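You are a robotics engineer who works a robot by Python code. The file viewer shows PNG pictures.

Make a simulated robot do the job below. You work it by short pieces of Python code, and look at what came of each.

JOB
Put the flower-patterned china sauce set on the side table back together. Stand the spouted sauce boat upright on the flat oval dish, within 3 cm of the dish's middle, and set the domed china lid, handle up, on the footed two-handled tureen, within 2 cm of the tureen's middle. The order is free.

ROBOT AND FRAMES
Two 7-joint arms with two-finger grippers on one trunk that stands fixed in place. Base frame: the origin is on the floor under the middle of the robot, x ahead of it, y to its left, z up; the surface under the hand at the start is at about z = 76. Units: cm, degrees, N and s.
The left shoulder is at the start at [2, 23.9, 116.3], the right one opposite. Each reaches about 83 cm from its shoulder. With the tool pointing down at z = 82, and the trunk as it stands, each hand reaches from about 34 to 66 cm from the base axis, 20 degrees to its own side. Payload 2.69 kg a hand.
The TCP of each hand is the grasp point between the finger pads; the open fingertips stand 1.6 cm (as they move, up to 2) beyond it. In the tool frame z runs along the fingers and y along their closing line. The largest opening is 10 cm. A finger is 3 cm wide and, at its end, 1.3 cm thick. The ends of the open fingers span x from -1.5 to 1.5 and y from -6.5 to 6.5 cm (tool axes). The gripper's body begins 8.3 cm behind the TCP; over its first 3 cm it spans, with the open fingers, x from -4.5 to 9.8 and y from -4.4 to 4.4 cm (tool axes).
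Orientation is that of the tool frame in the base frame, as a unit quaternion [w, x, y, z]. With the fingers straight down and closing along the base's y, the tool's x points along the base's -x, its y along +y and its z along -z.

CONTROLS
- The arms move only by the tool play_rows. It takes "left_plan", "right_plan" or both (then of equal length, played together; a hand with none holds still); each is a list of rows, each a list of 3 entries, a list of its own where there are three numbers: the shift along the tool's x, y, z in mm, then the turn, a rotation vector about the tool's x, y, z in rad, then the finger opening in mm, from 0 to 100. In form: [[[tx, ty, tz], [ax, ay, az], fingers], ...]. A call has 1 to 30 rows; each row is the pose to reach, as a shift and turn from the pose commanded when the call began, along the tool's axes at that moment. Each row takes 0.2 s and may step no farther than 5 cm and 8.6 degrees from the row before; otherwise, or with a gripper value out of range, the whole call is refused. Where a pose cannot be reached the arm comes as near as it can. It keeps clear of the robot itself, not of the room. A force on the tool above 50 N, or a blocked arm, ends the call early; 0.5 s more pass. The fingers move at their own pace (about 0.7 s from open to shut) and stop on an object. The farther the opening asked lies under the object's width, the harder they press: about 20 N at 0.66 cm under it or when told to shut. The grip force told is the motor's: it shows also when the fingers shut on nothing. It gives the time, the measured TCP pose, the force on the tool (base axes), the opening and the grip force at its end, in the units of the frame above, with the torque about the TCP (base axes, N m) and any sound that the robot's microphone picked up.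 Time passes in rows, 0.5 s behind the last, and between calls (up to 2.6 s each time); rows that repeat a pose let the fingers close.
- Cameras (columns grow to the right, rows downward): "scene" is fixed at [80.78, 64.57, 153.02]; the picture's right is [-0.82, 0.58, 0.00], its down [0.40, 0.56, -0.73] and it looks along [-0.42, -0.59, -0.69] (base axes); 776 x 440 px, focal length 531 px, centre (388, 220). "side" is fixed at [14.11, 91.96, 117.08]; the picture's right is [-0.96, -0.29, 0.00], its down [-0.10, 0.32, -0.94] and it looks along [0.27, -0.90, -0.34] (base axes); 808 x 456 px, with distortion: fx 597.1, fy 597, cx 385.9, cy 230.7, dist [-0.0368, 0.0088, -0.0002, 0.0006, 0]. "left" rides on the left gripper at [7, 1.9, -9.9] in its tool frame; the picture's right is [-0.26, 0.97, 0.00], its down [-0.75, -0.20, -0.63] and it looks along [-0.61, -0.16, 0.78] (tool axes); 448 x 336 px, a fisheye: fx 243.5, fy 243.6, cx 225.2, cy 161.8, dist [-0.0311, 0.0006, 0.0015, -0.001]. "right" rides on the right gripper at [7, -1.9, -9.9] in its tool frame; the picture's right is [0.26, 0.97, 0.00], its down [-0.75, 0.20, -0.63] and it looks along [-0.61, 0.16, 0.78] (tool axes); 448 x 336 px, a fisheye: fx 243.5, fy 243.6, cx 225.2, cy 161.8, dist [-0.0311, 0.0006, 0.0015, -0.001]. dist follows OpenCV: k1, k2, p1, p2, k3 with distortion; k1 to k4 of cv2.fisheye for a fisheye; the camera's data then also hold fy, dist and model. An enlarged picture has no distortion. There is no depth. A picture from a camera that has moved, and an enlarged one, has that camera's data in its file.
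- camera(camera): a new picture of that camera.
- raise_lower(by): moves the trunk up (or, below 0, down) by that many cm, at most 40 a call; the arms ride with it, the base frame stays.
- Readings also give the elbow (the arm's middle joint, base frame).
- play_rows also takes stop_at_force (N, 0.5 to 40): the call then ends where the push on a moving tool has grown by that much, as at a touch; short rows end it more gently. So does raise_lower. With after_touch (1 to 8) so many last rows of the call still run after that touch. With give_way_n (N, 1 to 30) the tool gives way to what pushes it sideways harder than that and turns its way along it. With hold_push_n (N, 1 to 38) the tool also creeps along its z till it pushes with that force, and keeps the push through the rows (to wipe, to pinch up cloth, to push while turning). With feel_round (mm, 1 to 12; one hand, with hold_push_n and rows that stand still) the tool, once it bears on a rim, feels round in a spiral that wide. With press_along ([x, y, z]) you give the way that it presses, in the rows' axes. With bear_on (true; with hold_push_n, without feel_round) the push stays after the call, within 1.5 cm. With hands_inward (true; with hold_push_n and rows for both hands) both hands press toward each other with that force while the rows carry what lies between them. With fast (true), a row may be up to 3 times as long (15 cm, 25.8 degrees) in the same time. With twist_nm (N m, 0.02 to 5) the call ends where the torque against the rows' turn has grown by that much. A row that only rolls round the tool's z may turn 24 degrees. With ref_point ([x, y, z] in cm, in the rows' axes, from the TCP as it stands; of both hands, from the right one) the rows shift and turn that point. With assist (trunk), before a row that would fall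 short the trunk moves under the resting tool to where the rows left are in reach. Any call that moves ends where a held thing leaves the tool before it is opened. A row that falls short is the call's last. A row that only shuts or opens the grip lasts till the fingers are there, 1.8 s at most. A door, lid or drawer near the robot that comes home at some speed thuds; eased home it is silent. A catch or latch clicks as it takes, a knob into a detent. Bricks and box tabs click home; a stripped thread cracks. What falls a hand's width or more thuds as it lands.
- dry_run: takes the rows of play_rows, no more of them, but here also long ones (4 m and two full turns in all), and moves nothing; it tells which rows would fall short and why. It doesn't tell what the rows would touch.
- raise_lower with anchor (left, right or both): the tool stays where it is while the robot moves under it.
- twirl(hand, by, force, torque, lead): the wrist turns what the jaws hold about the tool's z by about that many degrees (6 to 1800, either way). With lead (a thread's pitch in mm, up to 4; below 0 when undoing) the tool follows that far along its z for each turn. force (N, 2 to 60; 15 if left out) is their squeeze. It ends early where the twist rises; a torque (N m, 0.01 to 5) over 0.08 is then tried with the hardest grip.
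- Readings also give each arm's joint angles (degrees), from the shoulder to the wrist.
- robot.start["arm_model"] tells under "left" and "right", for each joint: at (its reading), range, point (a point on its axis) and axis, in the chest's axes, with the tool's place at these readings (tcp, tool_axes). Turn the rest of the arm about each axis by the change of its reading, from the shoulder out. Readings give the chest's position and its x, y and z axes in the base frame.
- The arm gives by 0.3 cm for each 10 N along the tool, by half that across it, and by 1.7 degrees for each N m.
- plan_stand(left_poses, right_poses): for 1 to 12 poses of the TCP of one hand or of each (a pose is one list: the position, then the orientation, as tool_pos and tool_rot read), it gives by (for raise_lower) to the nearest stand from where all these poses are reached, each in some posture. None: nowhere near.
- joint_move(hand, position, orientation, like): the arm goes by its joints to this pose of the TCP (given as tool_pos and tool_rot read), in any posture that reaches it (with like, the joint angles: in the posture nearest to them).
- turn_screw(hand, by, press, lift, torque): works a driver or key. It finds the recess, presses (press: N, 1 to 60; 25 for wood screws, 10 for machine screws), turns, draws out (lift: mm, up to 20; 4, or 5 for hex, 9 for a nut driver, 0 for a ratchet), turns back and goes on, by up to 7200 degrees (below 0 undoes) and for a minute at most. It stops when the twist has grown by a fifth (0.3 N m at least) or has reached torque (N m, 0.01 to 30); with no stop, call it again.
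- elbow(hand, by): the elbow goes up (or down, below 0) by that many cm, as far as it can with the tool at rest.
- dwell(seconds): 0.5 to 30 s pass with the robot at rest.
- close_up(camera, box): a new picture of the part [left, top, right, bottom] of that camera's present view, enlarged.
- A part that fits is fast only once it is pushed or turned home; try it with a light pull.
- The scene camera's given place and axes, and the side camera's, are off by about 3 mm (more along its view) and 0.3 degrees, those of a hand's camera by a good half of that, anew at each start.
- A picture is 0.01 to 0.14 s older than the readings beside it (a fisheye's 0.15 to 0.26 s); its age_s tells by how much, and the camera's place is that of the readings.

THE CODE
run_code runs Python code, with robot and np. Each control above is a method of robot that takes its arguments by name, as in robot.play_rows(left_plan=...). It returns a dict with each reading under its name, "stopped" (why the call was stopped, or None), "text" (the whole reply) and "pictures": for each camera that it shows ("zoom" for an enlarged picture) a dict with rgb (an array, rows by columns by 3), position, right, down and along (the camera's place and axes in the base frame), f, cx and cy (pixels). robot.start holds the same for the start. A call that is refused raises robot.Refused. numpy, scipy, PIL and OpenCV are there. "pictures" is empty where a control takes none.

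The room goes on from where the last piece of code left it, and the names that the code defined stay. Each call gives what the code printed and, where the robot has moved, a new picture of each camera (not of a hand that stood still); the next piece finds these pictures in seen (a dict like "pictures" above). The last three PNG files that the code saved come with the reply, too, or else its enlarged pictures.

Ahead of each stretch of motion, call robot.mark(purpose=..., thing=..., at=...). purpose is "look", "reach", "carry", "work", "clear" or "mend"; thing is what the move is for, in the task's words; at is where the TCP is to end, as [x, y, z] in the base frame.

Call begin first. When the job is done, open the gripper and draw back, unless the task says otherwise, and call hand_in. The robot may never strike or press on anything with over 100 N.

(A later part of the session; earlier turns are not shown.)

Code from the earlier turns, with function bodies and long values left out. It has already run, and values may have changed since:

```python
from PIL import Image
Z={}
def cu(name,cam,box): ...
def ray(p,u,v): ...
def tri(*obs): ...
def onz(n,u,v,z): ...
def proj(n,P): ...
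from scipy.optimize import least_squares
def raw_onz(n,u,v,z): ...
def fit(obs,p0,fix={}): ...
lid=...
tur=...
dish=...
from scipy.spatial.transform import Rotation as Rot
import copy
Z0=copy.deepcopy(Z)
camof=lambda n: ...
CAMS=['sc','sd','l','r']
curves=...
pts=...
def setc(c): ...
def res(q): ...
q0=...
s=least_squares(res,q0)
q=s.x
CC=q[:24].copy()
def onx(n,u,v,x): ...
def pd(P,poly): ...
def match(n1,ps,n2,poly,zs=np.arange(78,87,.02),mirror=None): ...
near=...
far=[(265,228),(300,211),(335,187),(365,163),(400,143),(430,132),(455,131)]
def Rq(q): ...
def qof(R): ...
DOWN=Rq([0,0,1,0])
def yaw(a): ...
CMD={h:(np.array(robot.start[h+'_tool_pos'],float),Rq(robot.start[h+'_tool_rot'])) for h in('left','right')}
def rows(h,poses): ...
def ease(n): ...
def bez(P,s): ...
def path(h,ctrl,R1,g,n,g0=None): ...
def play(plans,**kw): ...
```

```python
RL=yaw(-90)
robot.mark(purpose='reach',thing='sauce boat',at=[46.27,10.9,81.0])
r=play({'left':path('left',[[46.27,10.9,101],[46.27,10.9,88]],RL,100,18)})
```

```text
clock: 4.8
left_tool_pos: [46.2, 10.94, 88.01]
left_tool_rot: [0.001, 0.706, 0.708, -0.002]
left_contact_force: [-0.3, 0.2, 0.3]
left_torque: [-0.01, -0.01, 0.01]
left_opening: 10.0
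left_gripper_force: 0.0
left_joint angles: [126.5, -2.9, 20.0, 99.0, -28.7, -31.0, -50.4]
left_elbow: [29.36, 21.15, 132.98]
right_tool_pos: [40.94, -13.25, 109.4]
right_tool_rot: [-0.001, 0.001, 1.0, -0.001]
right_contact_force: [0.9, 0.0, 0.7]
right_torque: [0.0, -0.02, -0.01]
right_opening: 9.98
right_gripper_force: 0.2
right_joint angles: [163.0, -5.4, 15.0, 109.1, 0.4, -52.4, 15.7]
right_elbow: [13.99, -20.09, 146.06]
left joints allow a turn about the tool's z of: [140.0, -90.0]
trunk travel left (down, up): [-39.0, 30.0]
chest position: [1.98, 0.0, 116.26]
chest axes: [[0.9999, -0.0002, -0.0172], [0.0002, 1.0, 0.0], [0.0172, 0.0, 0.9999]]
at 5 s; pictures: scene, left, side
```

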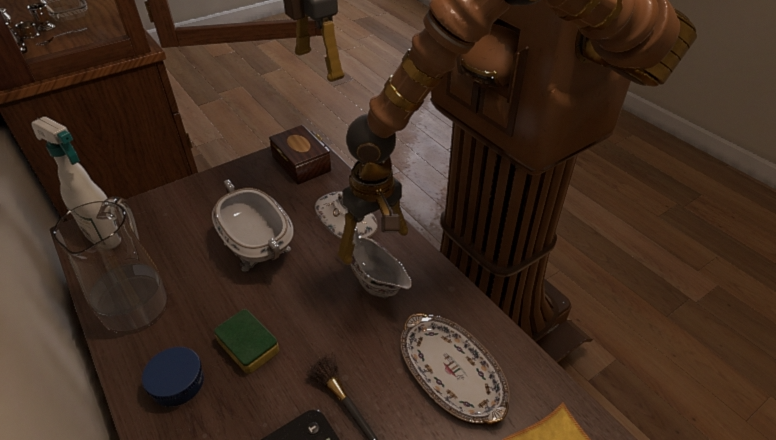

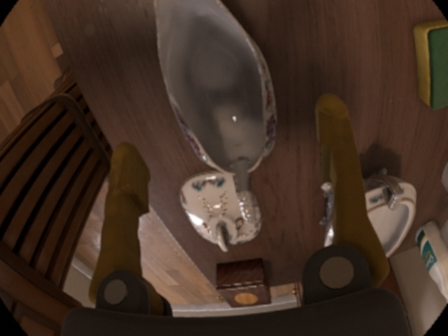

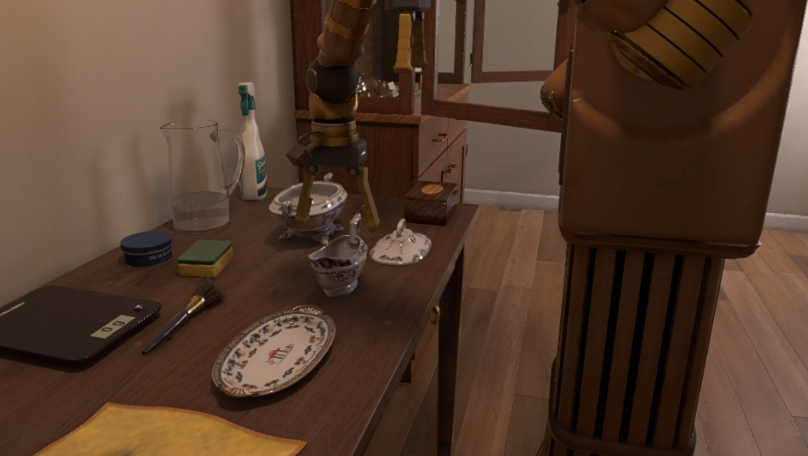

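```python
from PIL import ImageDraw
def overlay(n,sets,scale=2,gain=1.5):
    p=Z[n];im=Image.fromarray(np.clip(p['rgb']*gain,0,255).astype('uint8'));im=im.resize((int(im.width*scale),int(im.height*scale)),Image.BICUBIC);d=ImageDraw.Draw(im)
    for P,c in sets:
        for u,v in (proj(n,np.array(P,float))+.5)*scale:d.ellipse([u-1.5,v-1.5,u+1.5,v+1.5],fill=c)
    im.save(n+'.png')
def oval(cx,cy,z,a,b,th=0,n=2.5,N=60):
    t=np.linspace(0,2*np.pi,N,endpoint=False);r=(abs(np.cos(t)/a)**n+abs(np.sin(t)/b)**n)**(-1/n)
    return np.c_[cx+r*np.cos(t+th),cy+r*np.sin(t+th),np.full(N,z)]
cu('l_b2','left',[130,0,320,240])
rim=[[44.7,5.62,82.72],[44.15,6.89,82.92],[43.62,8.82,82.64],[43.26,10.96,82.46],[43.12,12.7,82.54],[43.31,14.86,82.86],[44.29,17.68,83.96],[47.97,6.03,82.7],[48.76,7.82,82.54],[49.21,10.11,82.3],[49.42,12.12,82.32],[49.36,14.01,82.64],[48.79,16.37,83.4],[46.19,1.76,85.49],[46.3,4.86,84.98]]
overlay('l_b2',[(rim,'red'),(oval(46.27,11,81.3,3.8,6.2),'lime')])
cu('sd_b3','side',[270,150,410,305]);overlay('sd_b3',[(rim,'red'),(oval(46.27,11,81.3,3.8,6.2),'lime'),(oval(46.27,10.9,76,2.35,4.1),'cyan'),([[41.2,10.94,88],[51.2,10.94,88],[41.2,10.94,86.4],[51.2,10.94,86.4]],'red')])
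```

```text
l_b2 {'position': array([48.02, 18.03, 97.86]), 'right': array([ 0.9667, -0.2561, -0.0003]), 'down': array([-0.198 , -0.748 ,  0.6335]), 'along': array([-0.1623, -0.6122, -0.7738]), 'f': 368.1, 'cx': 224.2, 'cy': 317.1, 'age_s': 0.186, 'rgb': (448, 448, 3)}
sd_b3 {'position': array([ 14.11,  91.96, 117.08]), 'right': array([-0.9577, -0.2879,  0.    ]), 'down': array([-0.097 ,  0.3228, -0.9415]), 'along': array([ 0.271 , -0.9016, -0.337 ]), 'f': 1749.9, 'cx': 538.9, 'cy': 237.0, 'age_s': 0.041, 'rgb': (455, 808, 3)}
at 5 s; pictures: l_b2.png, sd_b3.png
```

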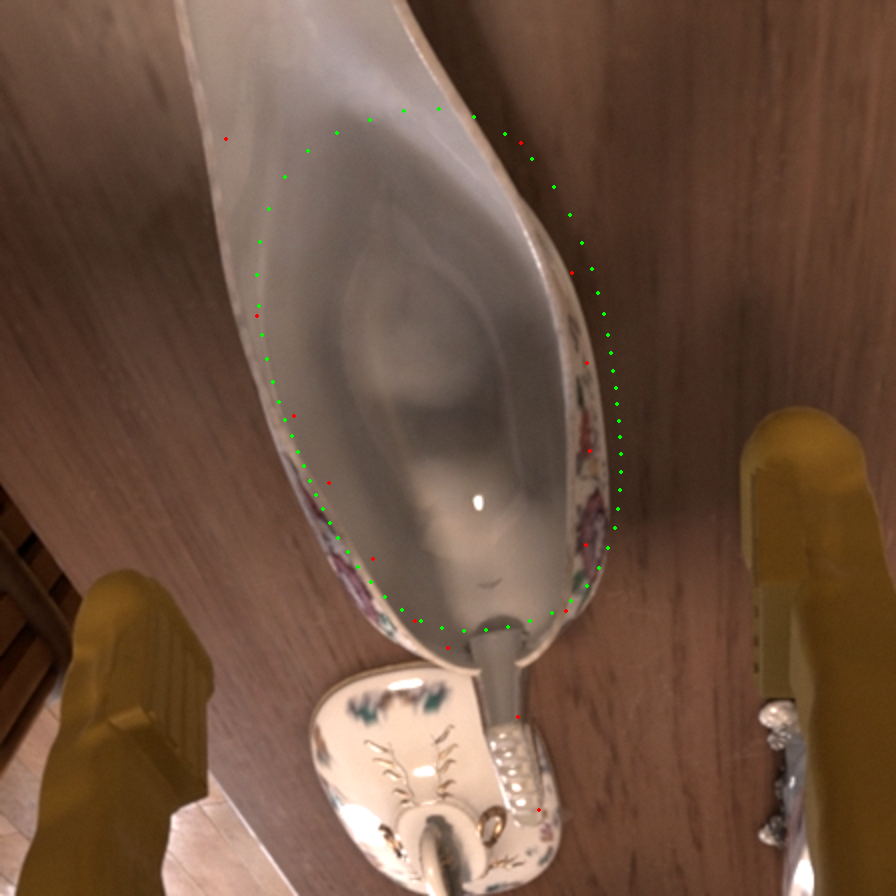

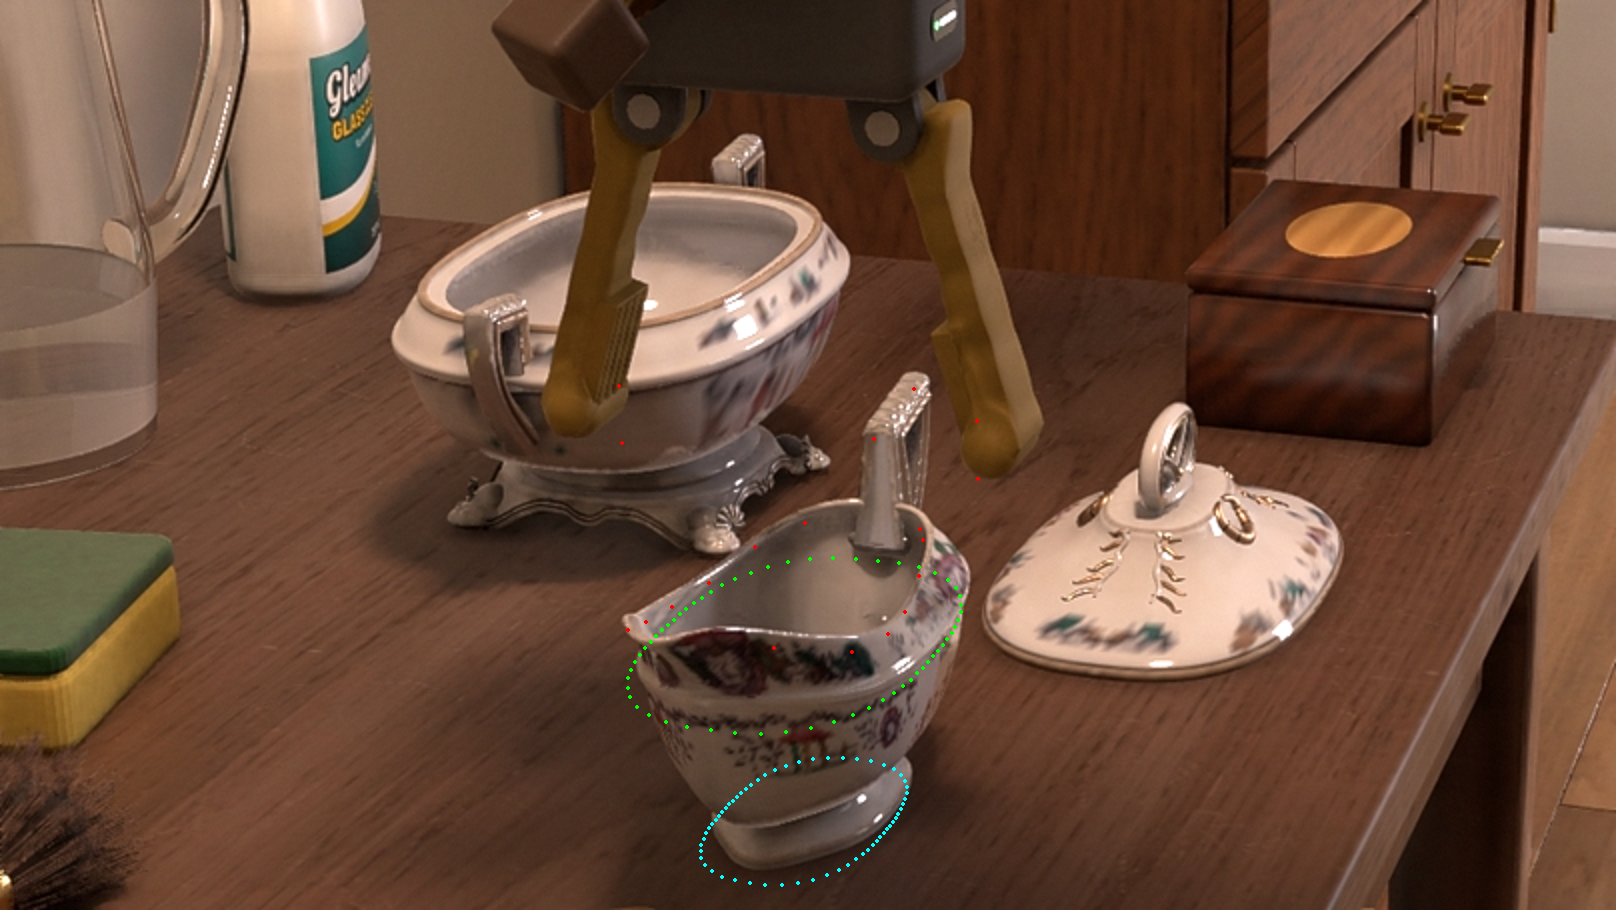

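```python
print(tri(('l_b2',256,365),('sc_boat',355,169),('sd_boat',343,85),('l_boat',153,307),('r_boat',92,254)))
r=play({'left':path('left',[[46.03,10.85,85],[46.03,10.85,81.0]],RL,100,8)},stop_at_force=8)
if not r['stopped']:
    p=CMD['left'][0]
    r=play({'left':[(p,RL,g) for g in (88,79,73,66,66)]})
```

```text
(array([46.26,  4.82, 85.06]), [0.27, 0.06, 0.18, 0.1, 0.1])
clock: 8.2
left_tool_pos: [45.89, 11.01, 80.97]
left_tool_rot: [0.001, 0.706, 0.708, -0.002]
left_contact_force: [0.5, -0.3, 0.5]
left_torque: [-0.02, 0.0, 0.01]
left_opening: 10.0
left_gripper_force: 0.1
left_joint angles: [116.7, -6.3, 16.5, 95.0, -30.1, -24.2, -49.0]
left_elbow: [31.68, 19.36, 128.33]
right_tool_pos: [40.95, -13.24, 109.4]
right_tool_rot: [-0.001, 0.001, 1.0, -0.001]
right_contact_force: [-0.1, -0.3, 0.3]
right_torque: [-0.05, -0.01, 0.03]
right_opening: 9.98
right_gripper_force: 0.1
right_joint angles: [163.0, -5.4, 15.0, 109.1, 0.4, -52.3, 15.7]
right_elbow: [13.99, -20.09, 146.06]
left joints allow a turn about the tool's z of: [140.0, -90.0]
trunk travel left (down, up): [-39.0, 30.0]
chest position: [1.99, 0.0, 116.25]
chest axes: [[0.9998, -0.0001, -0.0173], [0.0001, 1.0, 0.0], [0.0173, 0.0, 0.9998]]
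clock: 10.0
left_tool_pos: [45.91, 10.96, 80.99]
left_tool_rot: [0.0, 0.708, 0.706, 0.0]
left_contact_force: [-1.1, -1.3, 2.8]
left_mean force: [0.13, -0.41, 0.88]
left_torque: [0.0, 0.09, -0.02]
left_opening: 7.72
left_gripper_force: 19.2
left_joint angles: [116.8, -6.5, 16.5, 94.9, -30.2, -24.3, -49.0]
left_elbow: [31.71, 19.55, 128.1]
right_tool_pos: [40.93, -13.26, 109.41]
right_tool_rot: [-0.001, 0.001, 1.0, -0.001]
right_contact_force: [-0.2, -0.1, 0.1]
right_mean force: [0.01, -0.02, 0.01]
right_torque: [0.0, 0.0, -0.01]
right_opening: 9.98
right_gripper_force: 0.1
right_joint angles: [163.0, -5.4, 15.0, 109.1, 0.4, -52.3, 15.7]
right_elbow: [13.99, -20.09, 146.06]
left joints allow a turn about the tool's z of: [140.0, -90.0]
trunk travel left (down, up): [-39.0, 30.0]
chest position: [1.96, -0.01, 116.26]
chest axes: [[0.9999, -0.0001, -0.0171], [0.0001, 1.0, 0.0001], [0.0171, -0.0001, 0.9999]]
at 10 s; pictures: scene, left, side
```

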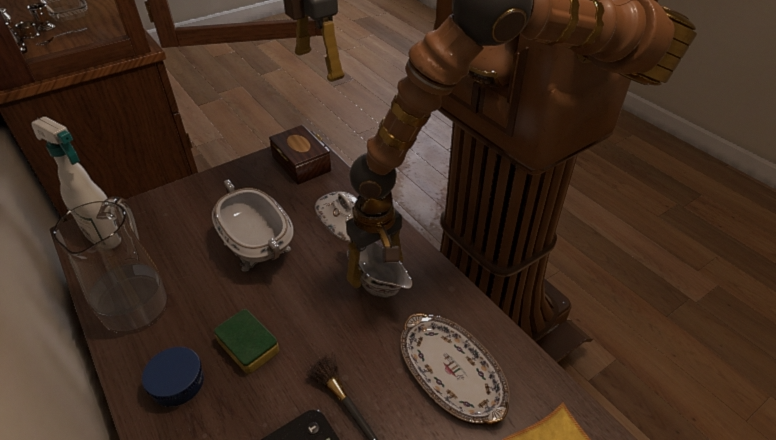

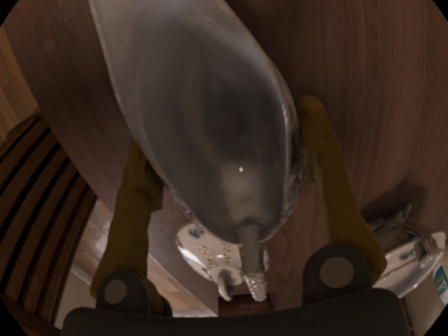

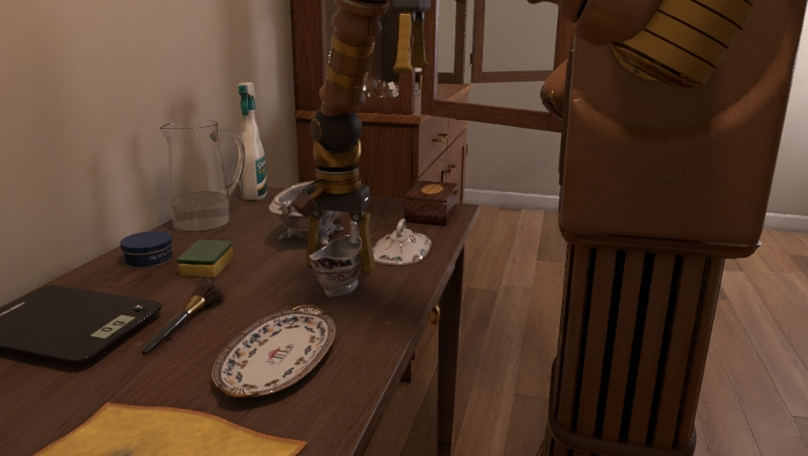

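```python
robot.mark(purpose='carry',thing='sauce boat',at=[46.1,33.1,81.7])
ps=path('left',[[46.03,10.85,90],[46.15,33.1,90],[46.15,33.1,83.6]],RL,66,20)
r=play({'left':ps})
cu('sd_b4','side',[200,250,350,405]);overlay('sd_b4',[],1.5)
cu('sc_b4','scene',[385,280,535,430]);overlay('sc_b4',[],1.5)
```

```text
clock: 12.4
left_tool_pos: [45.99, 19.46, 87.78]
left_tool_rot: [0.002, 0.707, 0.707, -0.001]
left_contact_force: [-0.4, 0.8, -1.1]
left_torque: [0.02, 0.01, 0.03]
left_opening: 6.62
left_gripper_force: 0.1
left_joint angles: [128.0, 6.9, 13.8, 103.9, -32.9, -28.3, -57.4]
left_elbow: [29.19, 27.14, 133.93]
right_tool_pos: [40.96, -13.27, 109.4]
right_tool_rot: [-0.001, 0.001, 1.0, -0.001]
right_contact_force: [0.6, -0.3, -0.4]
right_torque: [-0.01, 0.01, 0.0]
right_opening: 9.98
right_gripper_force: 0.1
right_joint angles: [163.0, -5.3, 15.0, 109.1, 0.4, -52.4, 15.7]
right_elbow: [13.99, -20.09, 146.06]
left joints allow a turn about the tool's z of: [140.0, -160.0]
trunk travel left (down, up): [-39.0, 30.0]
chest position: [1.99, -0.02, 116.25]
chest axes: [[0.9998, 0.0, -0.0174], [0.0, 1.0, 0.0002], [0.0174, -0.0002, 0.9998]]
stopped in row 10 (left hand): the held thing left the tool; the commanded pose is now the measured one
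sd_b4 {'position': array([ 14.11,  91.96, 117.08]), 'right': array([-0.9577, -0.2879,  0.    ]), 'down': array([-0.097 ,  0.3228, -0.9415]), 'along': array([ 0.271 , -0.9016, -0.337 ]), 'f': 1739.3, 'cx': 728.9, 'cy': -56.3, 'age_s': 0.047, 'rgb': (455, 808, 3)}
sc_b4 {'position': array([ 80.78,  64.57, 153.02]), 'right': array([-0.8176,  0.5758,  0.    ]), 'down': array([ 0.396 ,  0.5623, -0.7259]), 'along': array([-0.418 , -0.5935, -0.6877]), 'f': 1558.8, 'cx': 176.8, 'cy': -176.0, 'age_s': 0.049, 'rgb': (440, 776, 3)}
at 12 s; pictures: scene, left, side, sd_b4.png, sc_b4.png
```

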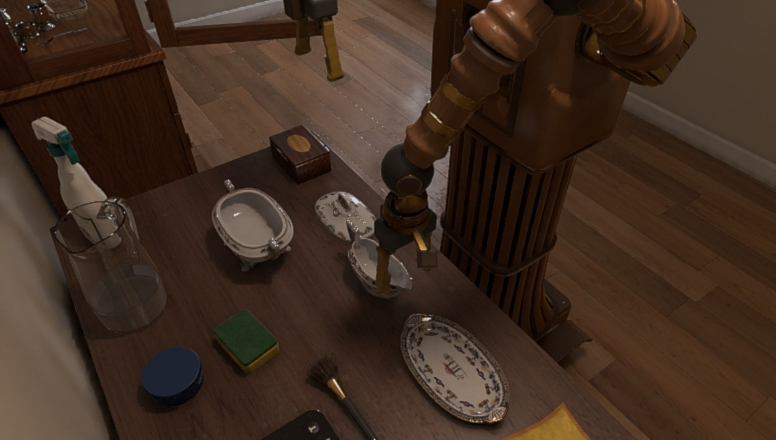

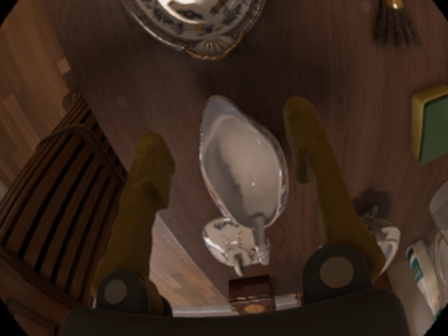

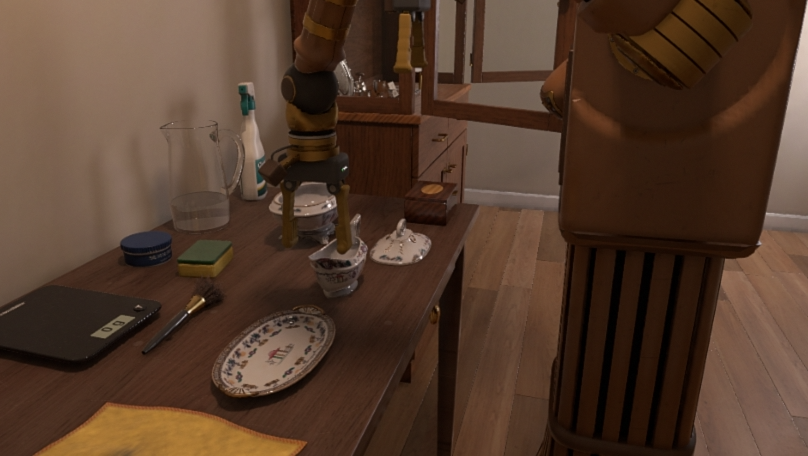

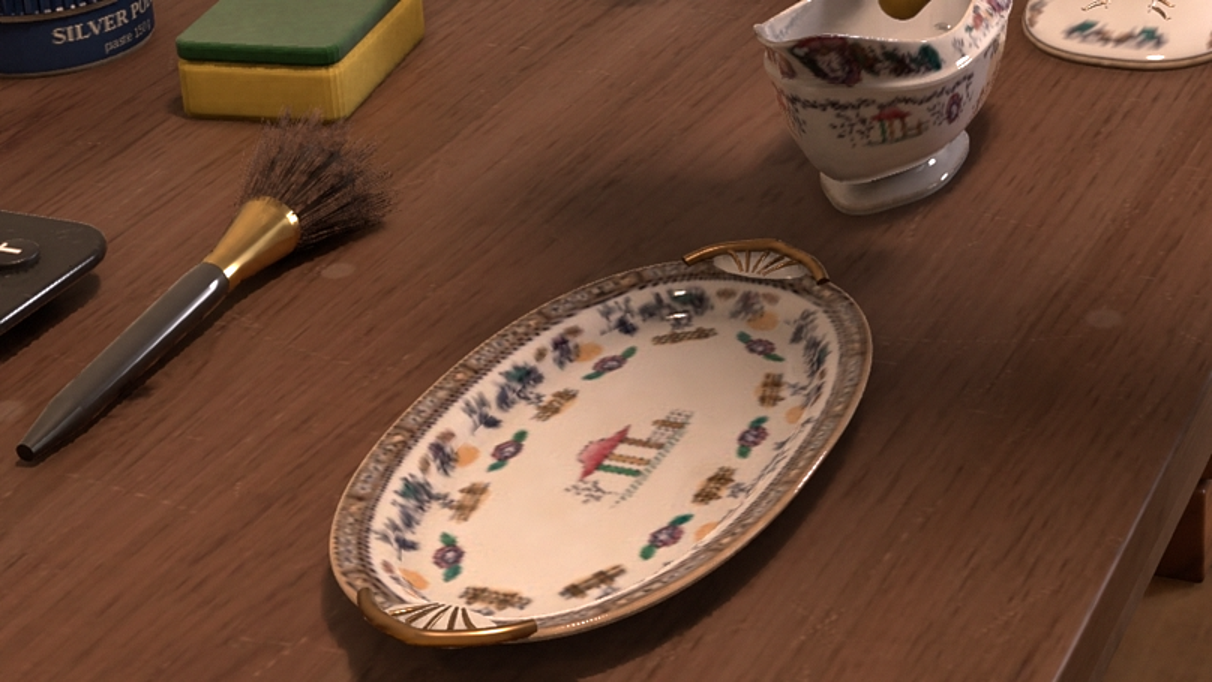

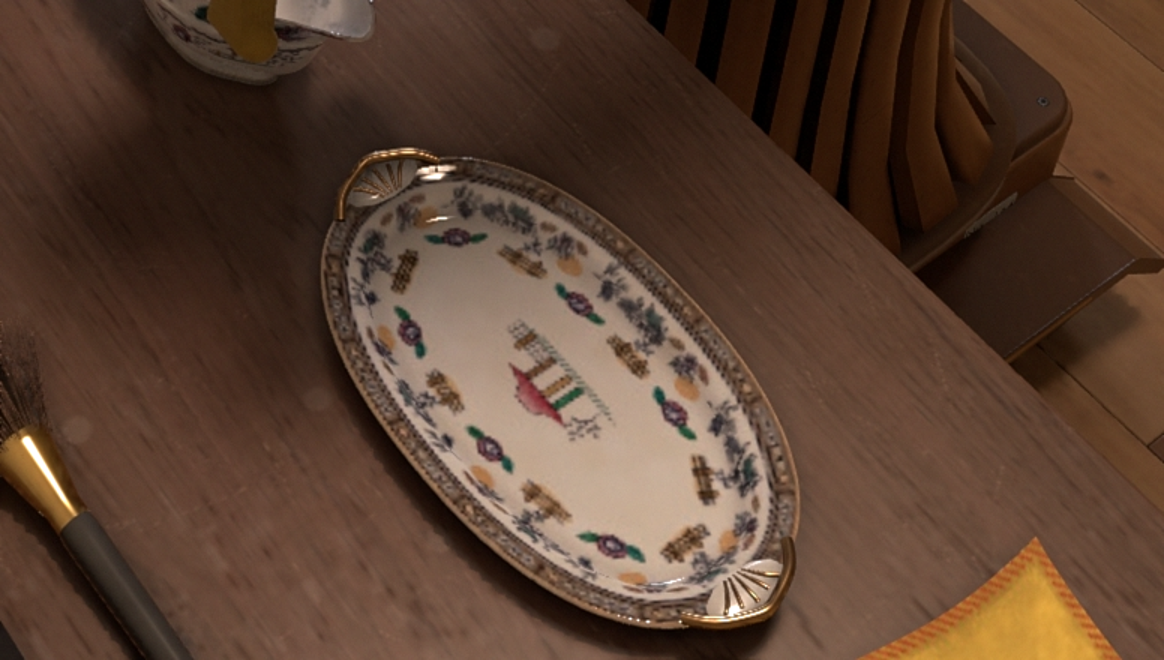

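```python
def cu(name,cam,box,corr=True):
    p=robot.close_up(camera=cam,box=box)['pictures']['zoom']; Z[name]=p
    if corr and cam in('scene','side'):
        i=0 if cam=='scene' else 1;d=CC[6*i:6*i+6];R=Rot.from_rotvec(np.radians(d[3:])).as_matrix()
        p['position']=p['position']+d[:3]
        for k in('right','down','along'):p[k]=R@p[k]
    return p
T=np.array(r['left_tool_pos'])
cu('sd_f','side',[265,165,375,262]);overlay('sd_f',[([T+[sx*3.31,0,dz] for sx in(-1,1) for dz in(-2,-1,0,1,2,3,4)],'red'),([T+[sx*3.31,0,0] for sx in(-1,1)],'lime')],2,1.8)
cu('sd_b5','side',[300,208,376,302]);overlay('sd_b5',[(rim,'red'),(oval(46.27,11,81.3,3.8,6.2),'lime')],1.5)
cu('l_b5','left',[170,85,320,275]);overlay('l_b5',[(rim,'red'),(oval(46.27,11,81.3,3.8,6.2),'lime')],2)
```

```text
at 12 s; pictures: sd_f.png, sd_b5.png, l_b5.png
```

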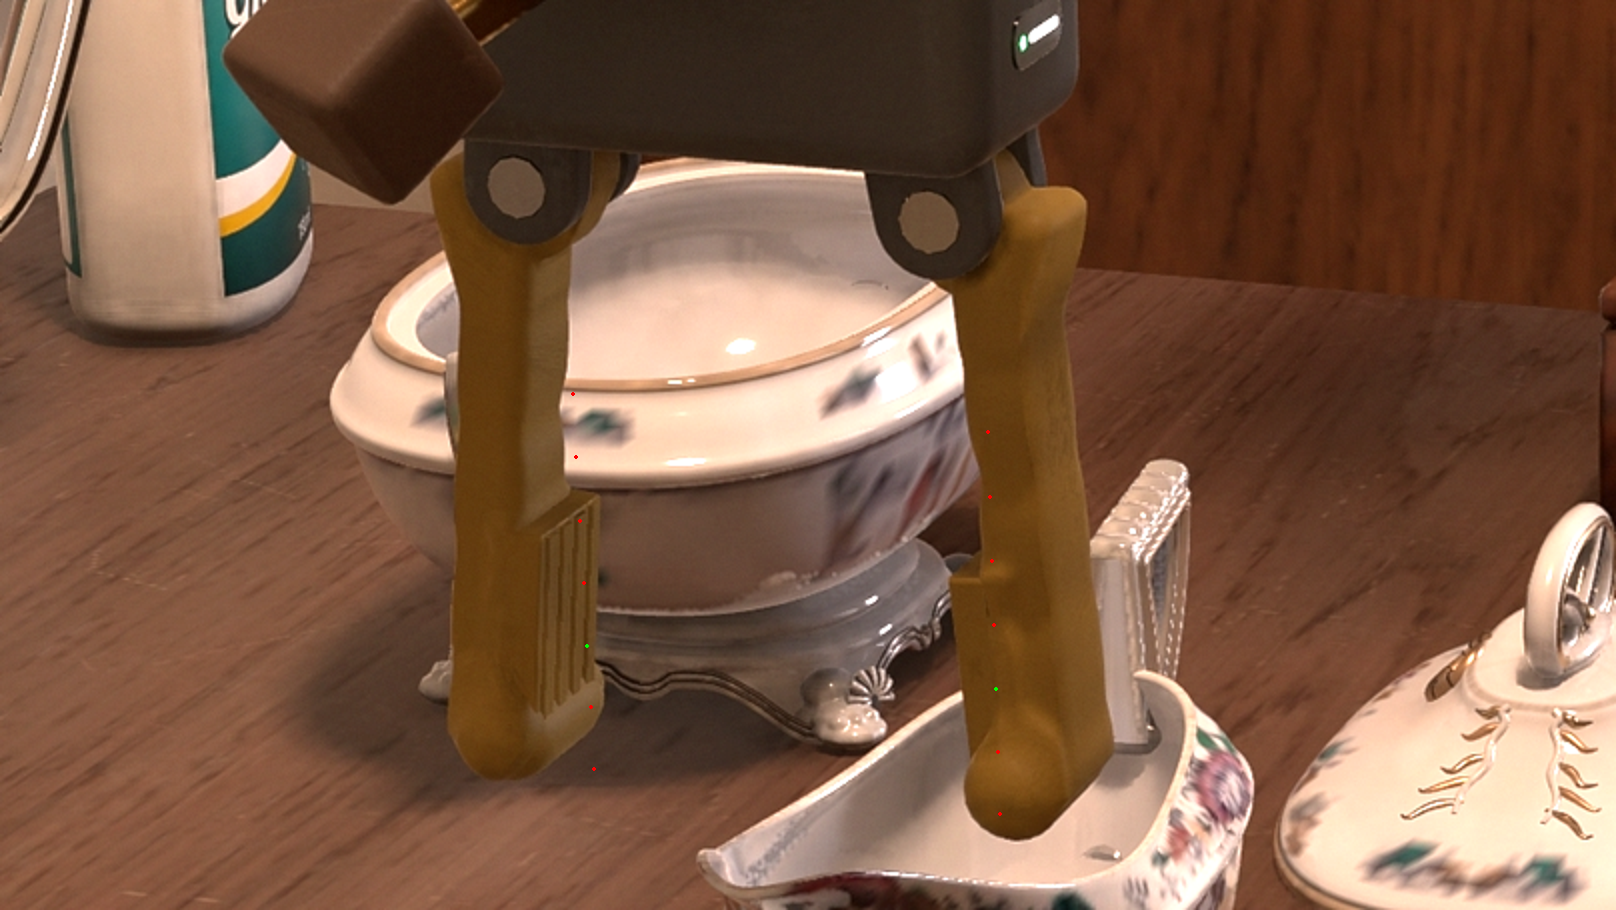

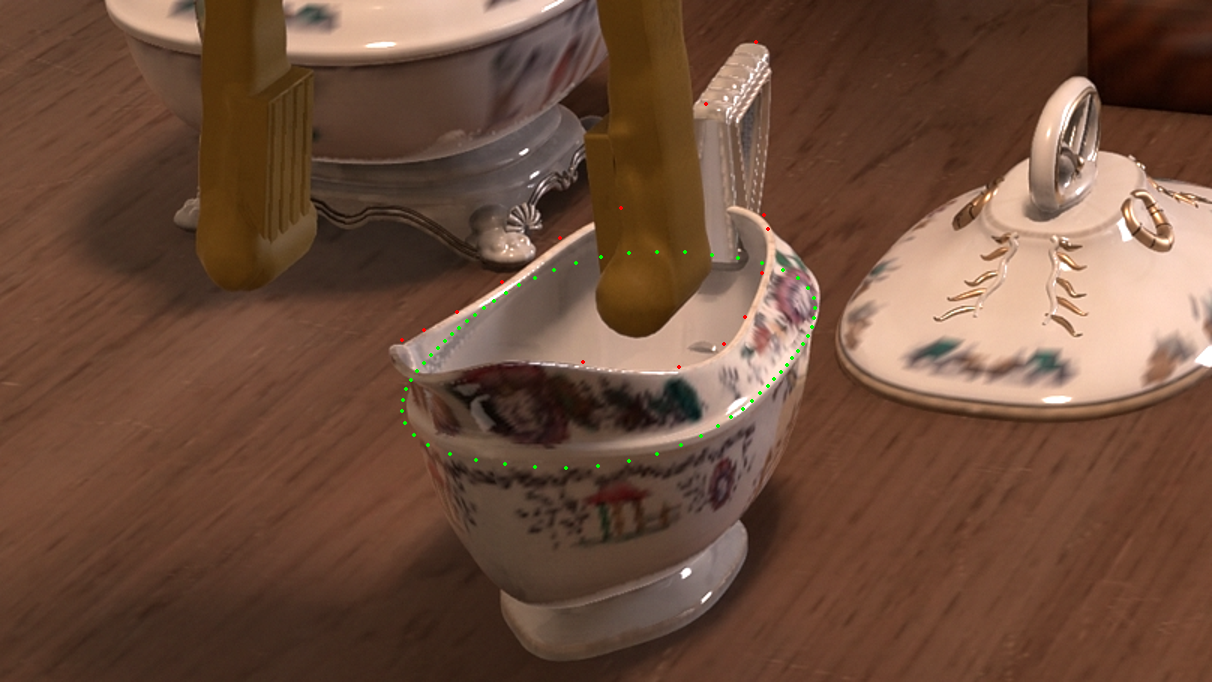

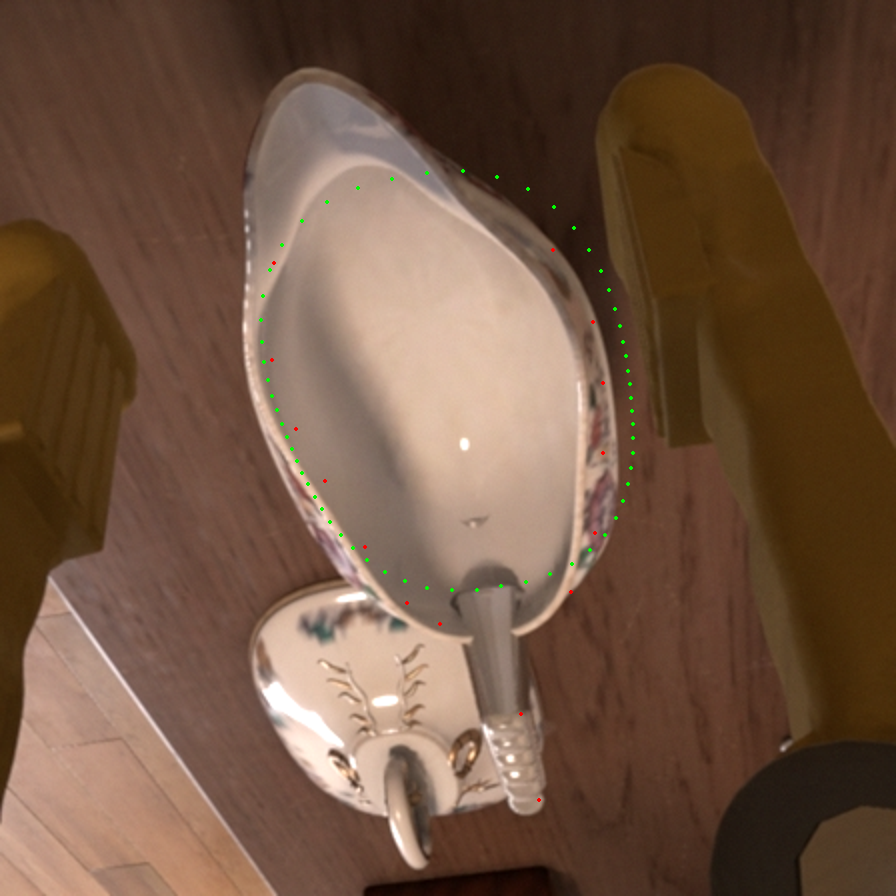

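```python
cu('sd_b6','side',[305,240,372,300]);overlay('sd_b6',[],2,2.0)
cu('sc_b6','scene',[335,225,420,304]);overlay('sc_b6',[],2,2.6)
overlay('sc_boat2',[],2,2.6)
```

```text
at 12 s; pictures: sd_b6.png, sc_b6.png, sc_boat2.png
```

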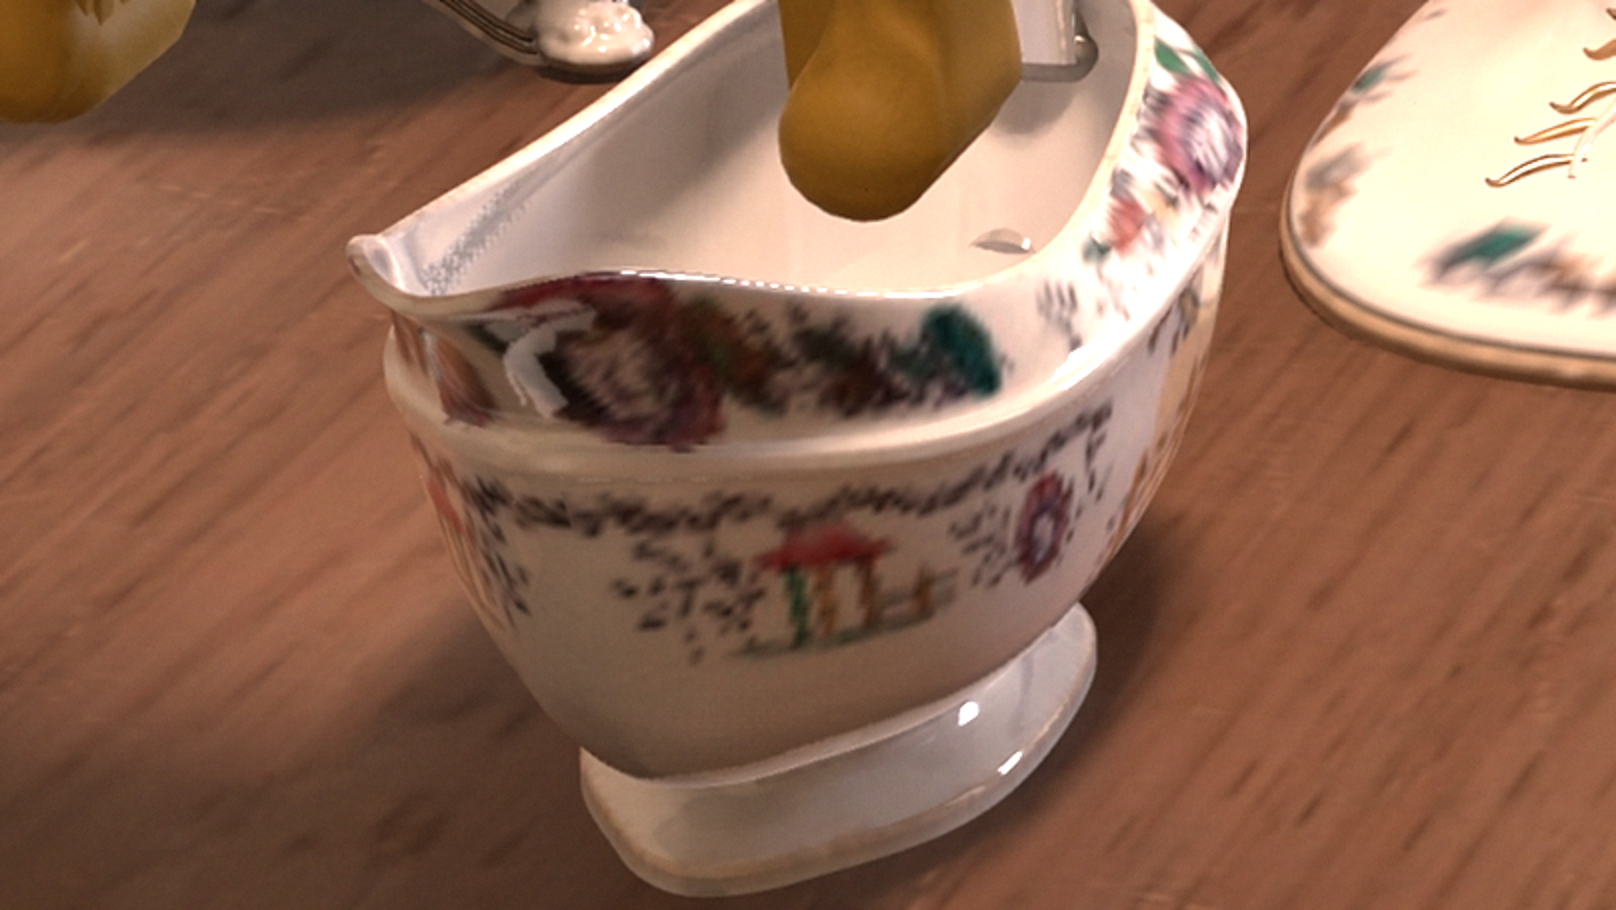

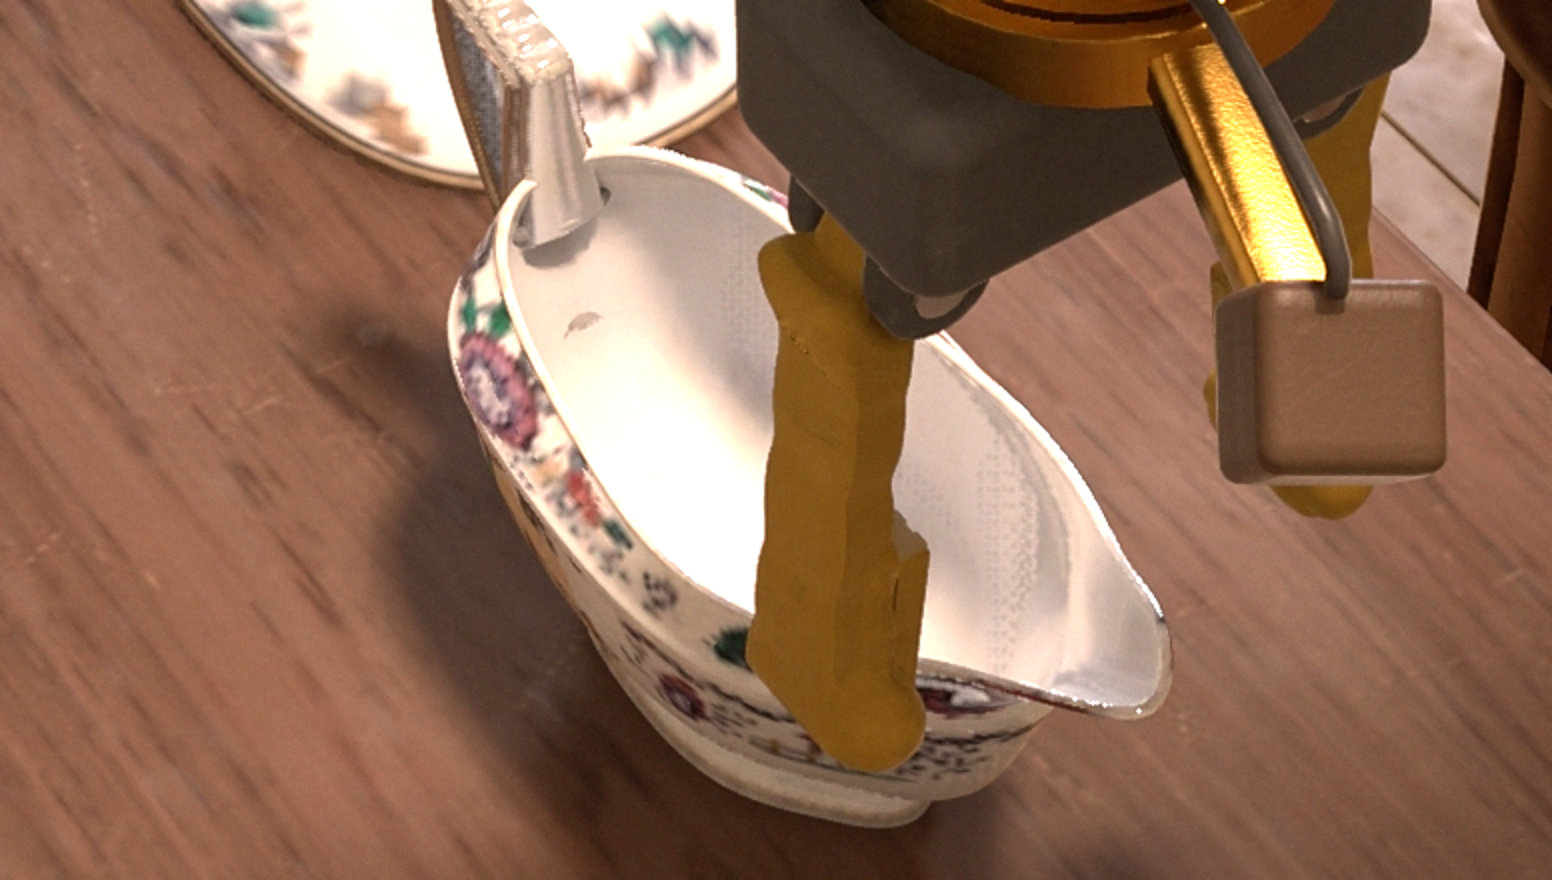

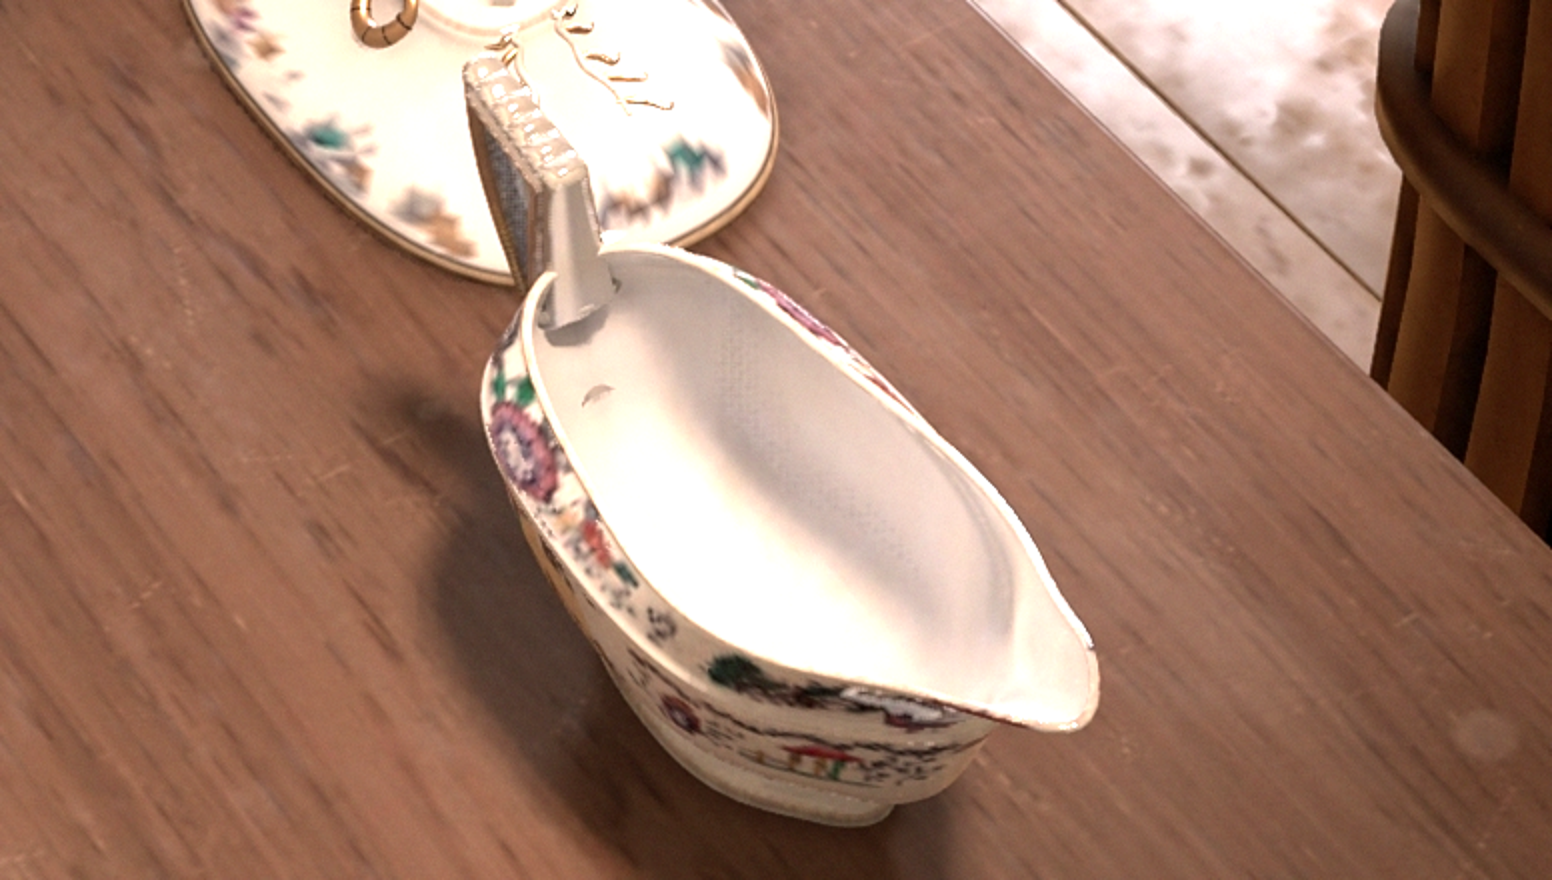

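```python
def mirror(n,x0=46.27):
    p=dict(Z[n]);M=np.array([-1,1,1.]);p['position']=p['position']*M+[2*x0,0,0]
    for k in('right','down','along'):p[k]=p[k]*M
    Z[n+'m']=p
mirror('sc_b6')
for nm,a,b in [('small flower',(1043,525),(683,697)),('big',(1195,135),(497,392)),('red',(1122,222),(587,497)),('sprig',(1057,302),(657,592)),('garland end',(1103,410),(628,630))]:
    print(nm,tri(('sd_b6',a[0]/2,a[1]/2),('sc_b6m',b[0]/2,b[1]/2)))
print('chip',tri(('sd_b6',1003/2,240/2),('sc_b6',582/2,324/2)),'before',tri(('sd_boat2',469,228),('sc_boat2',298,197)))
print('hfront',tri(('sd_f',1125/2,548/2),('sc_b6',545/2,72/2)),'before',tri(('sd_boat2',473,70),('sc_boat2',282,88)))
ridge=np.array([(1246,140),(1232,200),(1195,265),(1140,335),(1080,390),(1000,432),(900,455),(760,470),(600,472),(480,455),(400,405)])/2
match('sc_b6',np.array([(452,340),(475,425),(520,495),(580,570),(640,628),(700,668),(750,690)])/2,'sd_b6',ridge,zs=np.arange(79,84,.02),mirror=46.27)
print('foot',[tuple(map(float,onz('sd_b6',u/2,v/2,76)[:2])) for u,v in [(585,810),(620,860),(670,893),(740,895),(850,868),(960,828),(1040,765),(1085,700),(1097,660)]])
print('dish section')
for nm,a,b in [('flower',(470,231),(471,318)),('orange',(479,215),(508,312)),('orange2',(396,128),(591,204)),('far flower',(338,258),(322,238)),('far orange',(333,278),(284,242))]:
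    print(nm,tri(('sc_dish',*a),('sd_dish',*b)))
```

```text
small flower (array([42.94, 13.87, 79.89]), [0.16, 0.16])
big (array([43.12,  8.38, 81.98]), [0.11, 0.11])
red (array([42.99, 11.18, 82.11]), [0.15, 0.15])
sprig (array([42.84, 13.47, 82.15]), [0.11, 0.11])
garland end (array([42.63, 12.85, 80.76]), [0.14, 0.14])
chip (array([46.14,  5.84, 79.4 ]), [0.02, 0.02]) before (array([46.25,  5.51, 79.4 ]), [0.01, 0.01])
hfront (array([46.02,  4.92, 84.72]), [0.13, 0.13]) before (array([46.25,  4.79, 84.88]), [0.04, 0.04])
(np.float64(226.0), np.float64(170.0)) [47.97  4.59 79.  ] 12.2
(np.float64(237.5), np.float64(212.5)) [49.1   7.21 79.98] 0.1
(np.float64(260.0), np.float64(247.5)) [49.53  9.3  80.48] 0.1
(np.float64(290.0), np.float64(285.0)) [49.68 11.32 80.66] 0.2
(np.float64(320.0), np.float64(314.0)) [49.62 12.98 80.82] 0.2
(np.float64(350.0), np.float64(334.0)) [49.37 14.3  80.98] 0.2
(np.float64(375.0), np.float64(345.0)) [49.07 15.27 81.2 ] 0.2
foot [(47.89, 13.84), (47.1, 14.82), (46.33, 15.38), (45.63, 15.22), (44.79, 14.33), (44.03, 13.14), (43.75, 11.49), (43.83, 9.86), (44.04, 8.87)]
dish section
flower (array([43.11, 36.48, 76.65]), [0.01, 0.01])
orange (array([42.14, 36.08, 76.75]), [0.05, 0.05])
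orange2 (array([42.22, 29.67, 76.72]), [0.03, 0.03])
far flower (array([49.51, 33.76, 76.6 ]), [0.04, 0.04])
far orange (array([50.42, 34.49, 76.71]), [0.07, 0.07])
at 12 s; pictures: none, as the robot has not moved
```

```python
robot.mark(purpose='mend',thing='sauce boat',at=[45.95,11.1,78.8])
ps=path('left',[[46.0,11.05,88],[46.0,11.05,86],[46.0,11.05,78.8]],RL,100,14)
ps=[(p,R,min(100,66+9*(i+1))) for i,(p,R,g) in enumerate(ps)]
r=play({'left':ps})
if not r['stopped'] and np.linalg.norm(r['left_contact_force'])<4:
    p=CMD['left'][0]
    r=play({'left':[(p,RL,g) for g in (88,79,73,66,56,56,56)]})
cu('sd_b7','side',[285,200,395,305]);overlay('sd_b7',[],2,1.8)
```

```text
clock: 15.6
left_tool_pos: [46.04, 11.13, 78.77]
left_tool_rot: [0.0, 0.706, 0.708, -0.002]
left_contact_force: [0.8, 0.7, -0.2]
left_torque: [0.01, 0.01, -0.02]
left_opening: 10.01
left_gripper_force: 0.2
left_joint angles: [113.3, -6.9, 15.4, 92.8, -30.4, -22.9, -49.3]
left_elbow: [32.53, 19.48, 126.17]
right_tool_pos: [40.87, -13.32, 109.23]
right_tool_rot: [-0.001, 0.001, 1.0, -0.001]
right_contact_force: [0.3, -0.5, -0.5]
right_torque: [0.01, 0.01, -0.02]
right_opening: 9.98
right_gripper_force: 0.1
right_joint angles: [163.0, -5.3, 14.9, 109.3, 0.3, -52.2, 15.7]
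right_elbow: [13.99, -20.09, 146.06]
left joints allow a turn about the tool's z of: [140.0, -100.0]
trunk travel left (down, up): [-39.0, 30.0]
chest position: [1.99, 0.0, 116.25]
chest axes: [[0.9998, 0.0, -0.0174], [0.0, 1.0, 0.0], [0.0174, 0.0, 0.9998]]
clock: 17.8
left_tool_pos: [45.96, 11.04, 78.78]
left_tool_rot: [-0.002, 0.705, 0.709, 0.0]
left_contact_force: [-0.8, 1.8, 0.3]
left_mean force: [-0.22, 0.44, -0.03]
left_torque: [0.01, -0.07, 0.01]
left_opening: 8.23
left_gripper_force: 18.7
left_joint angles: [113.5, -7.5, 15.1, 92.8, -30.3, -22.9, -48.7]
left_elbow: [32.46, 18.81, 126.38]
right_tool_pos: [40.86, -13.31, 109.23]
right_tool_rot: [-0.001, 0.001, 1.0, -0.001]
right_contact_force: [0.9, 0.1, 0.0]
right_mean force: [-0.03, 0.03, 0.12]
right_torque: [0.0, 0.06, 0.02]
right_opening: 9.98
right_gripper_force: 0.1
right_joint angles: [163.0, -5.3, 14.9, 109.3, 0.3, -52.2, 15.7]
right_elbow: [13.99, -20.09, 146.06]
left joints allow a turn about the tool's z of: [140.0, -100.0]
trunk travel left (down, up): [-39.0, 30.0]
chest position: [1.98, 0.01, 116.25]
chest axes: [[0.9999, 0.0, -0.0173], [0.0, 1.0, -0.0001], [0.0173, 0.0001, 0.9999]]
at 18 s; pictures: scene, left, side, sd_b7.png
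```

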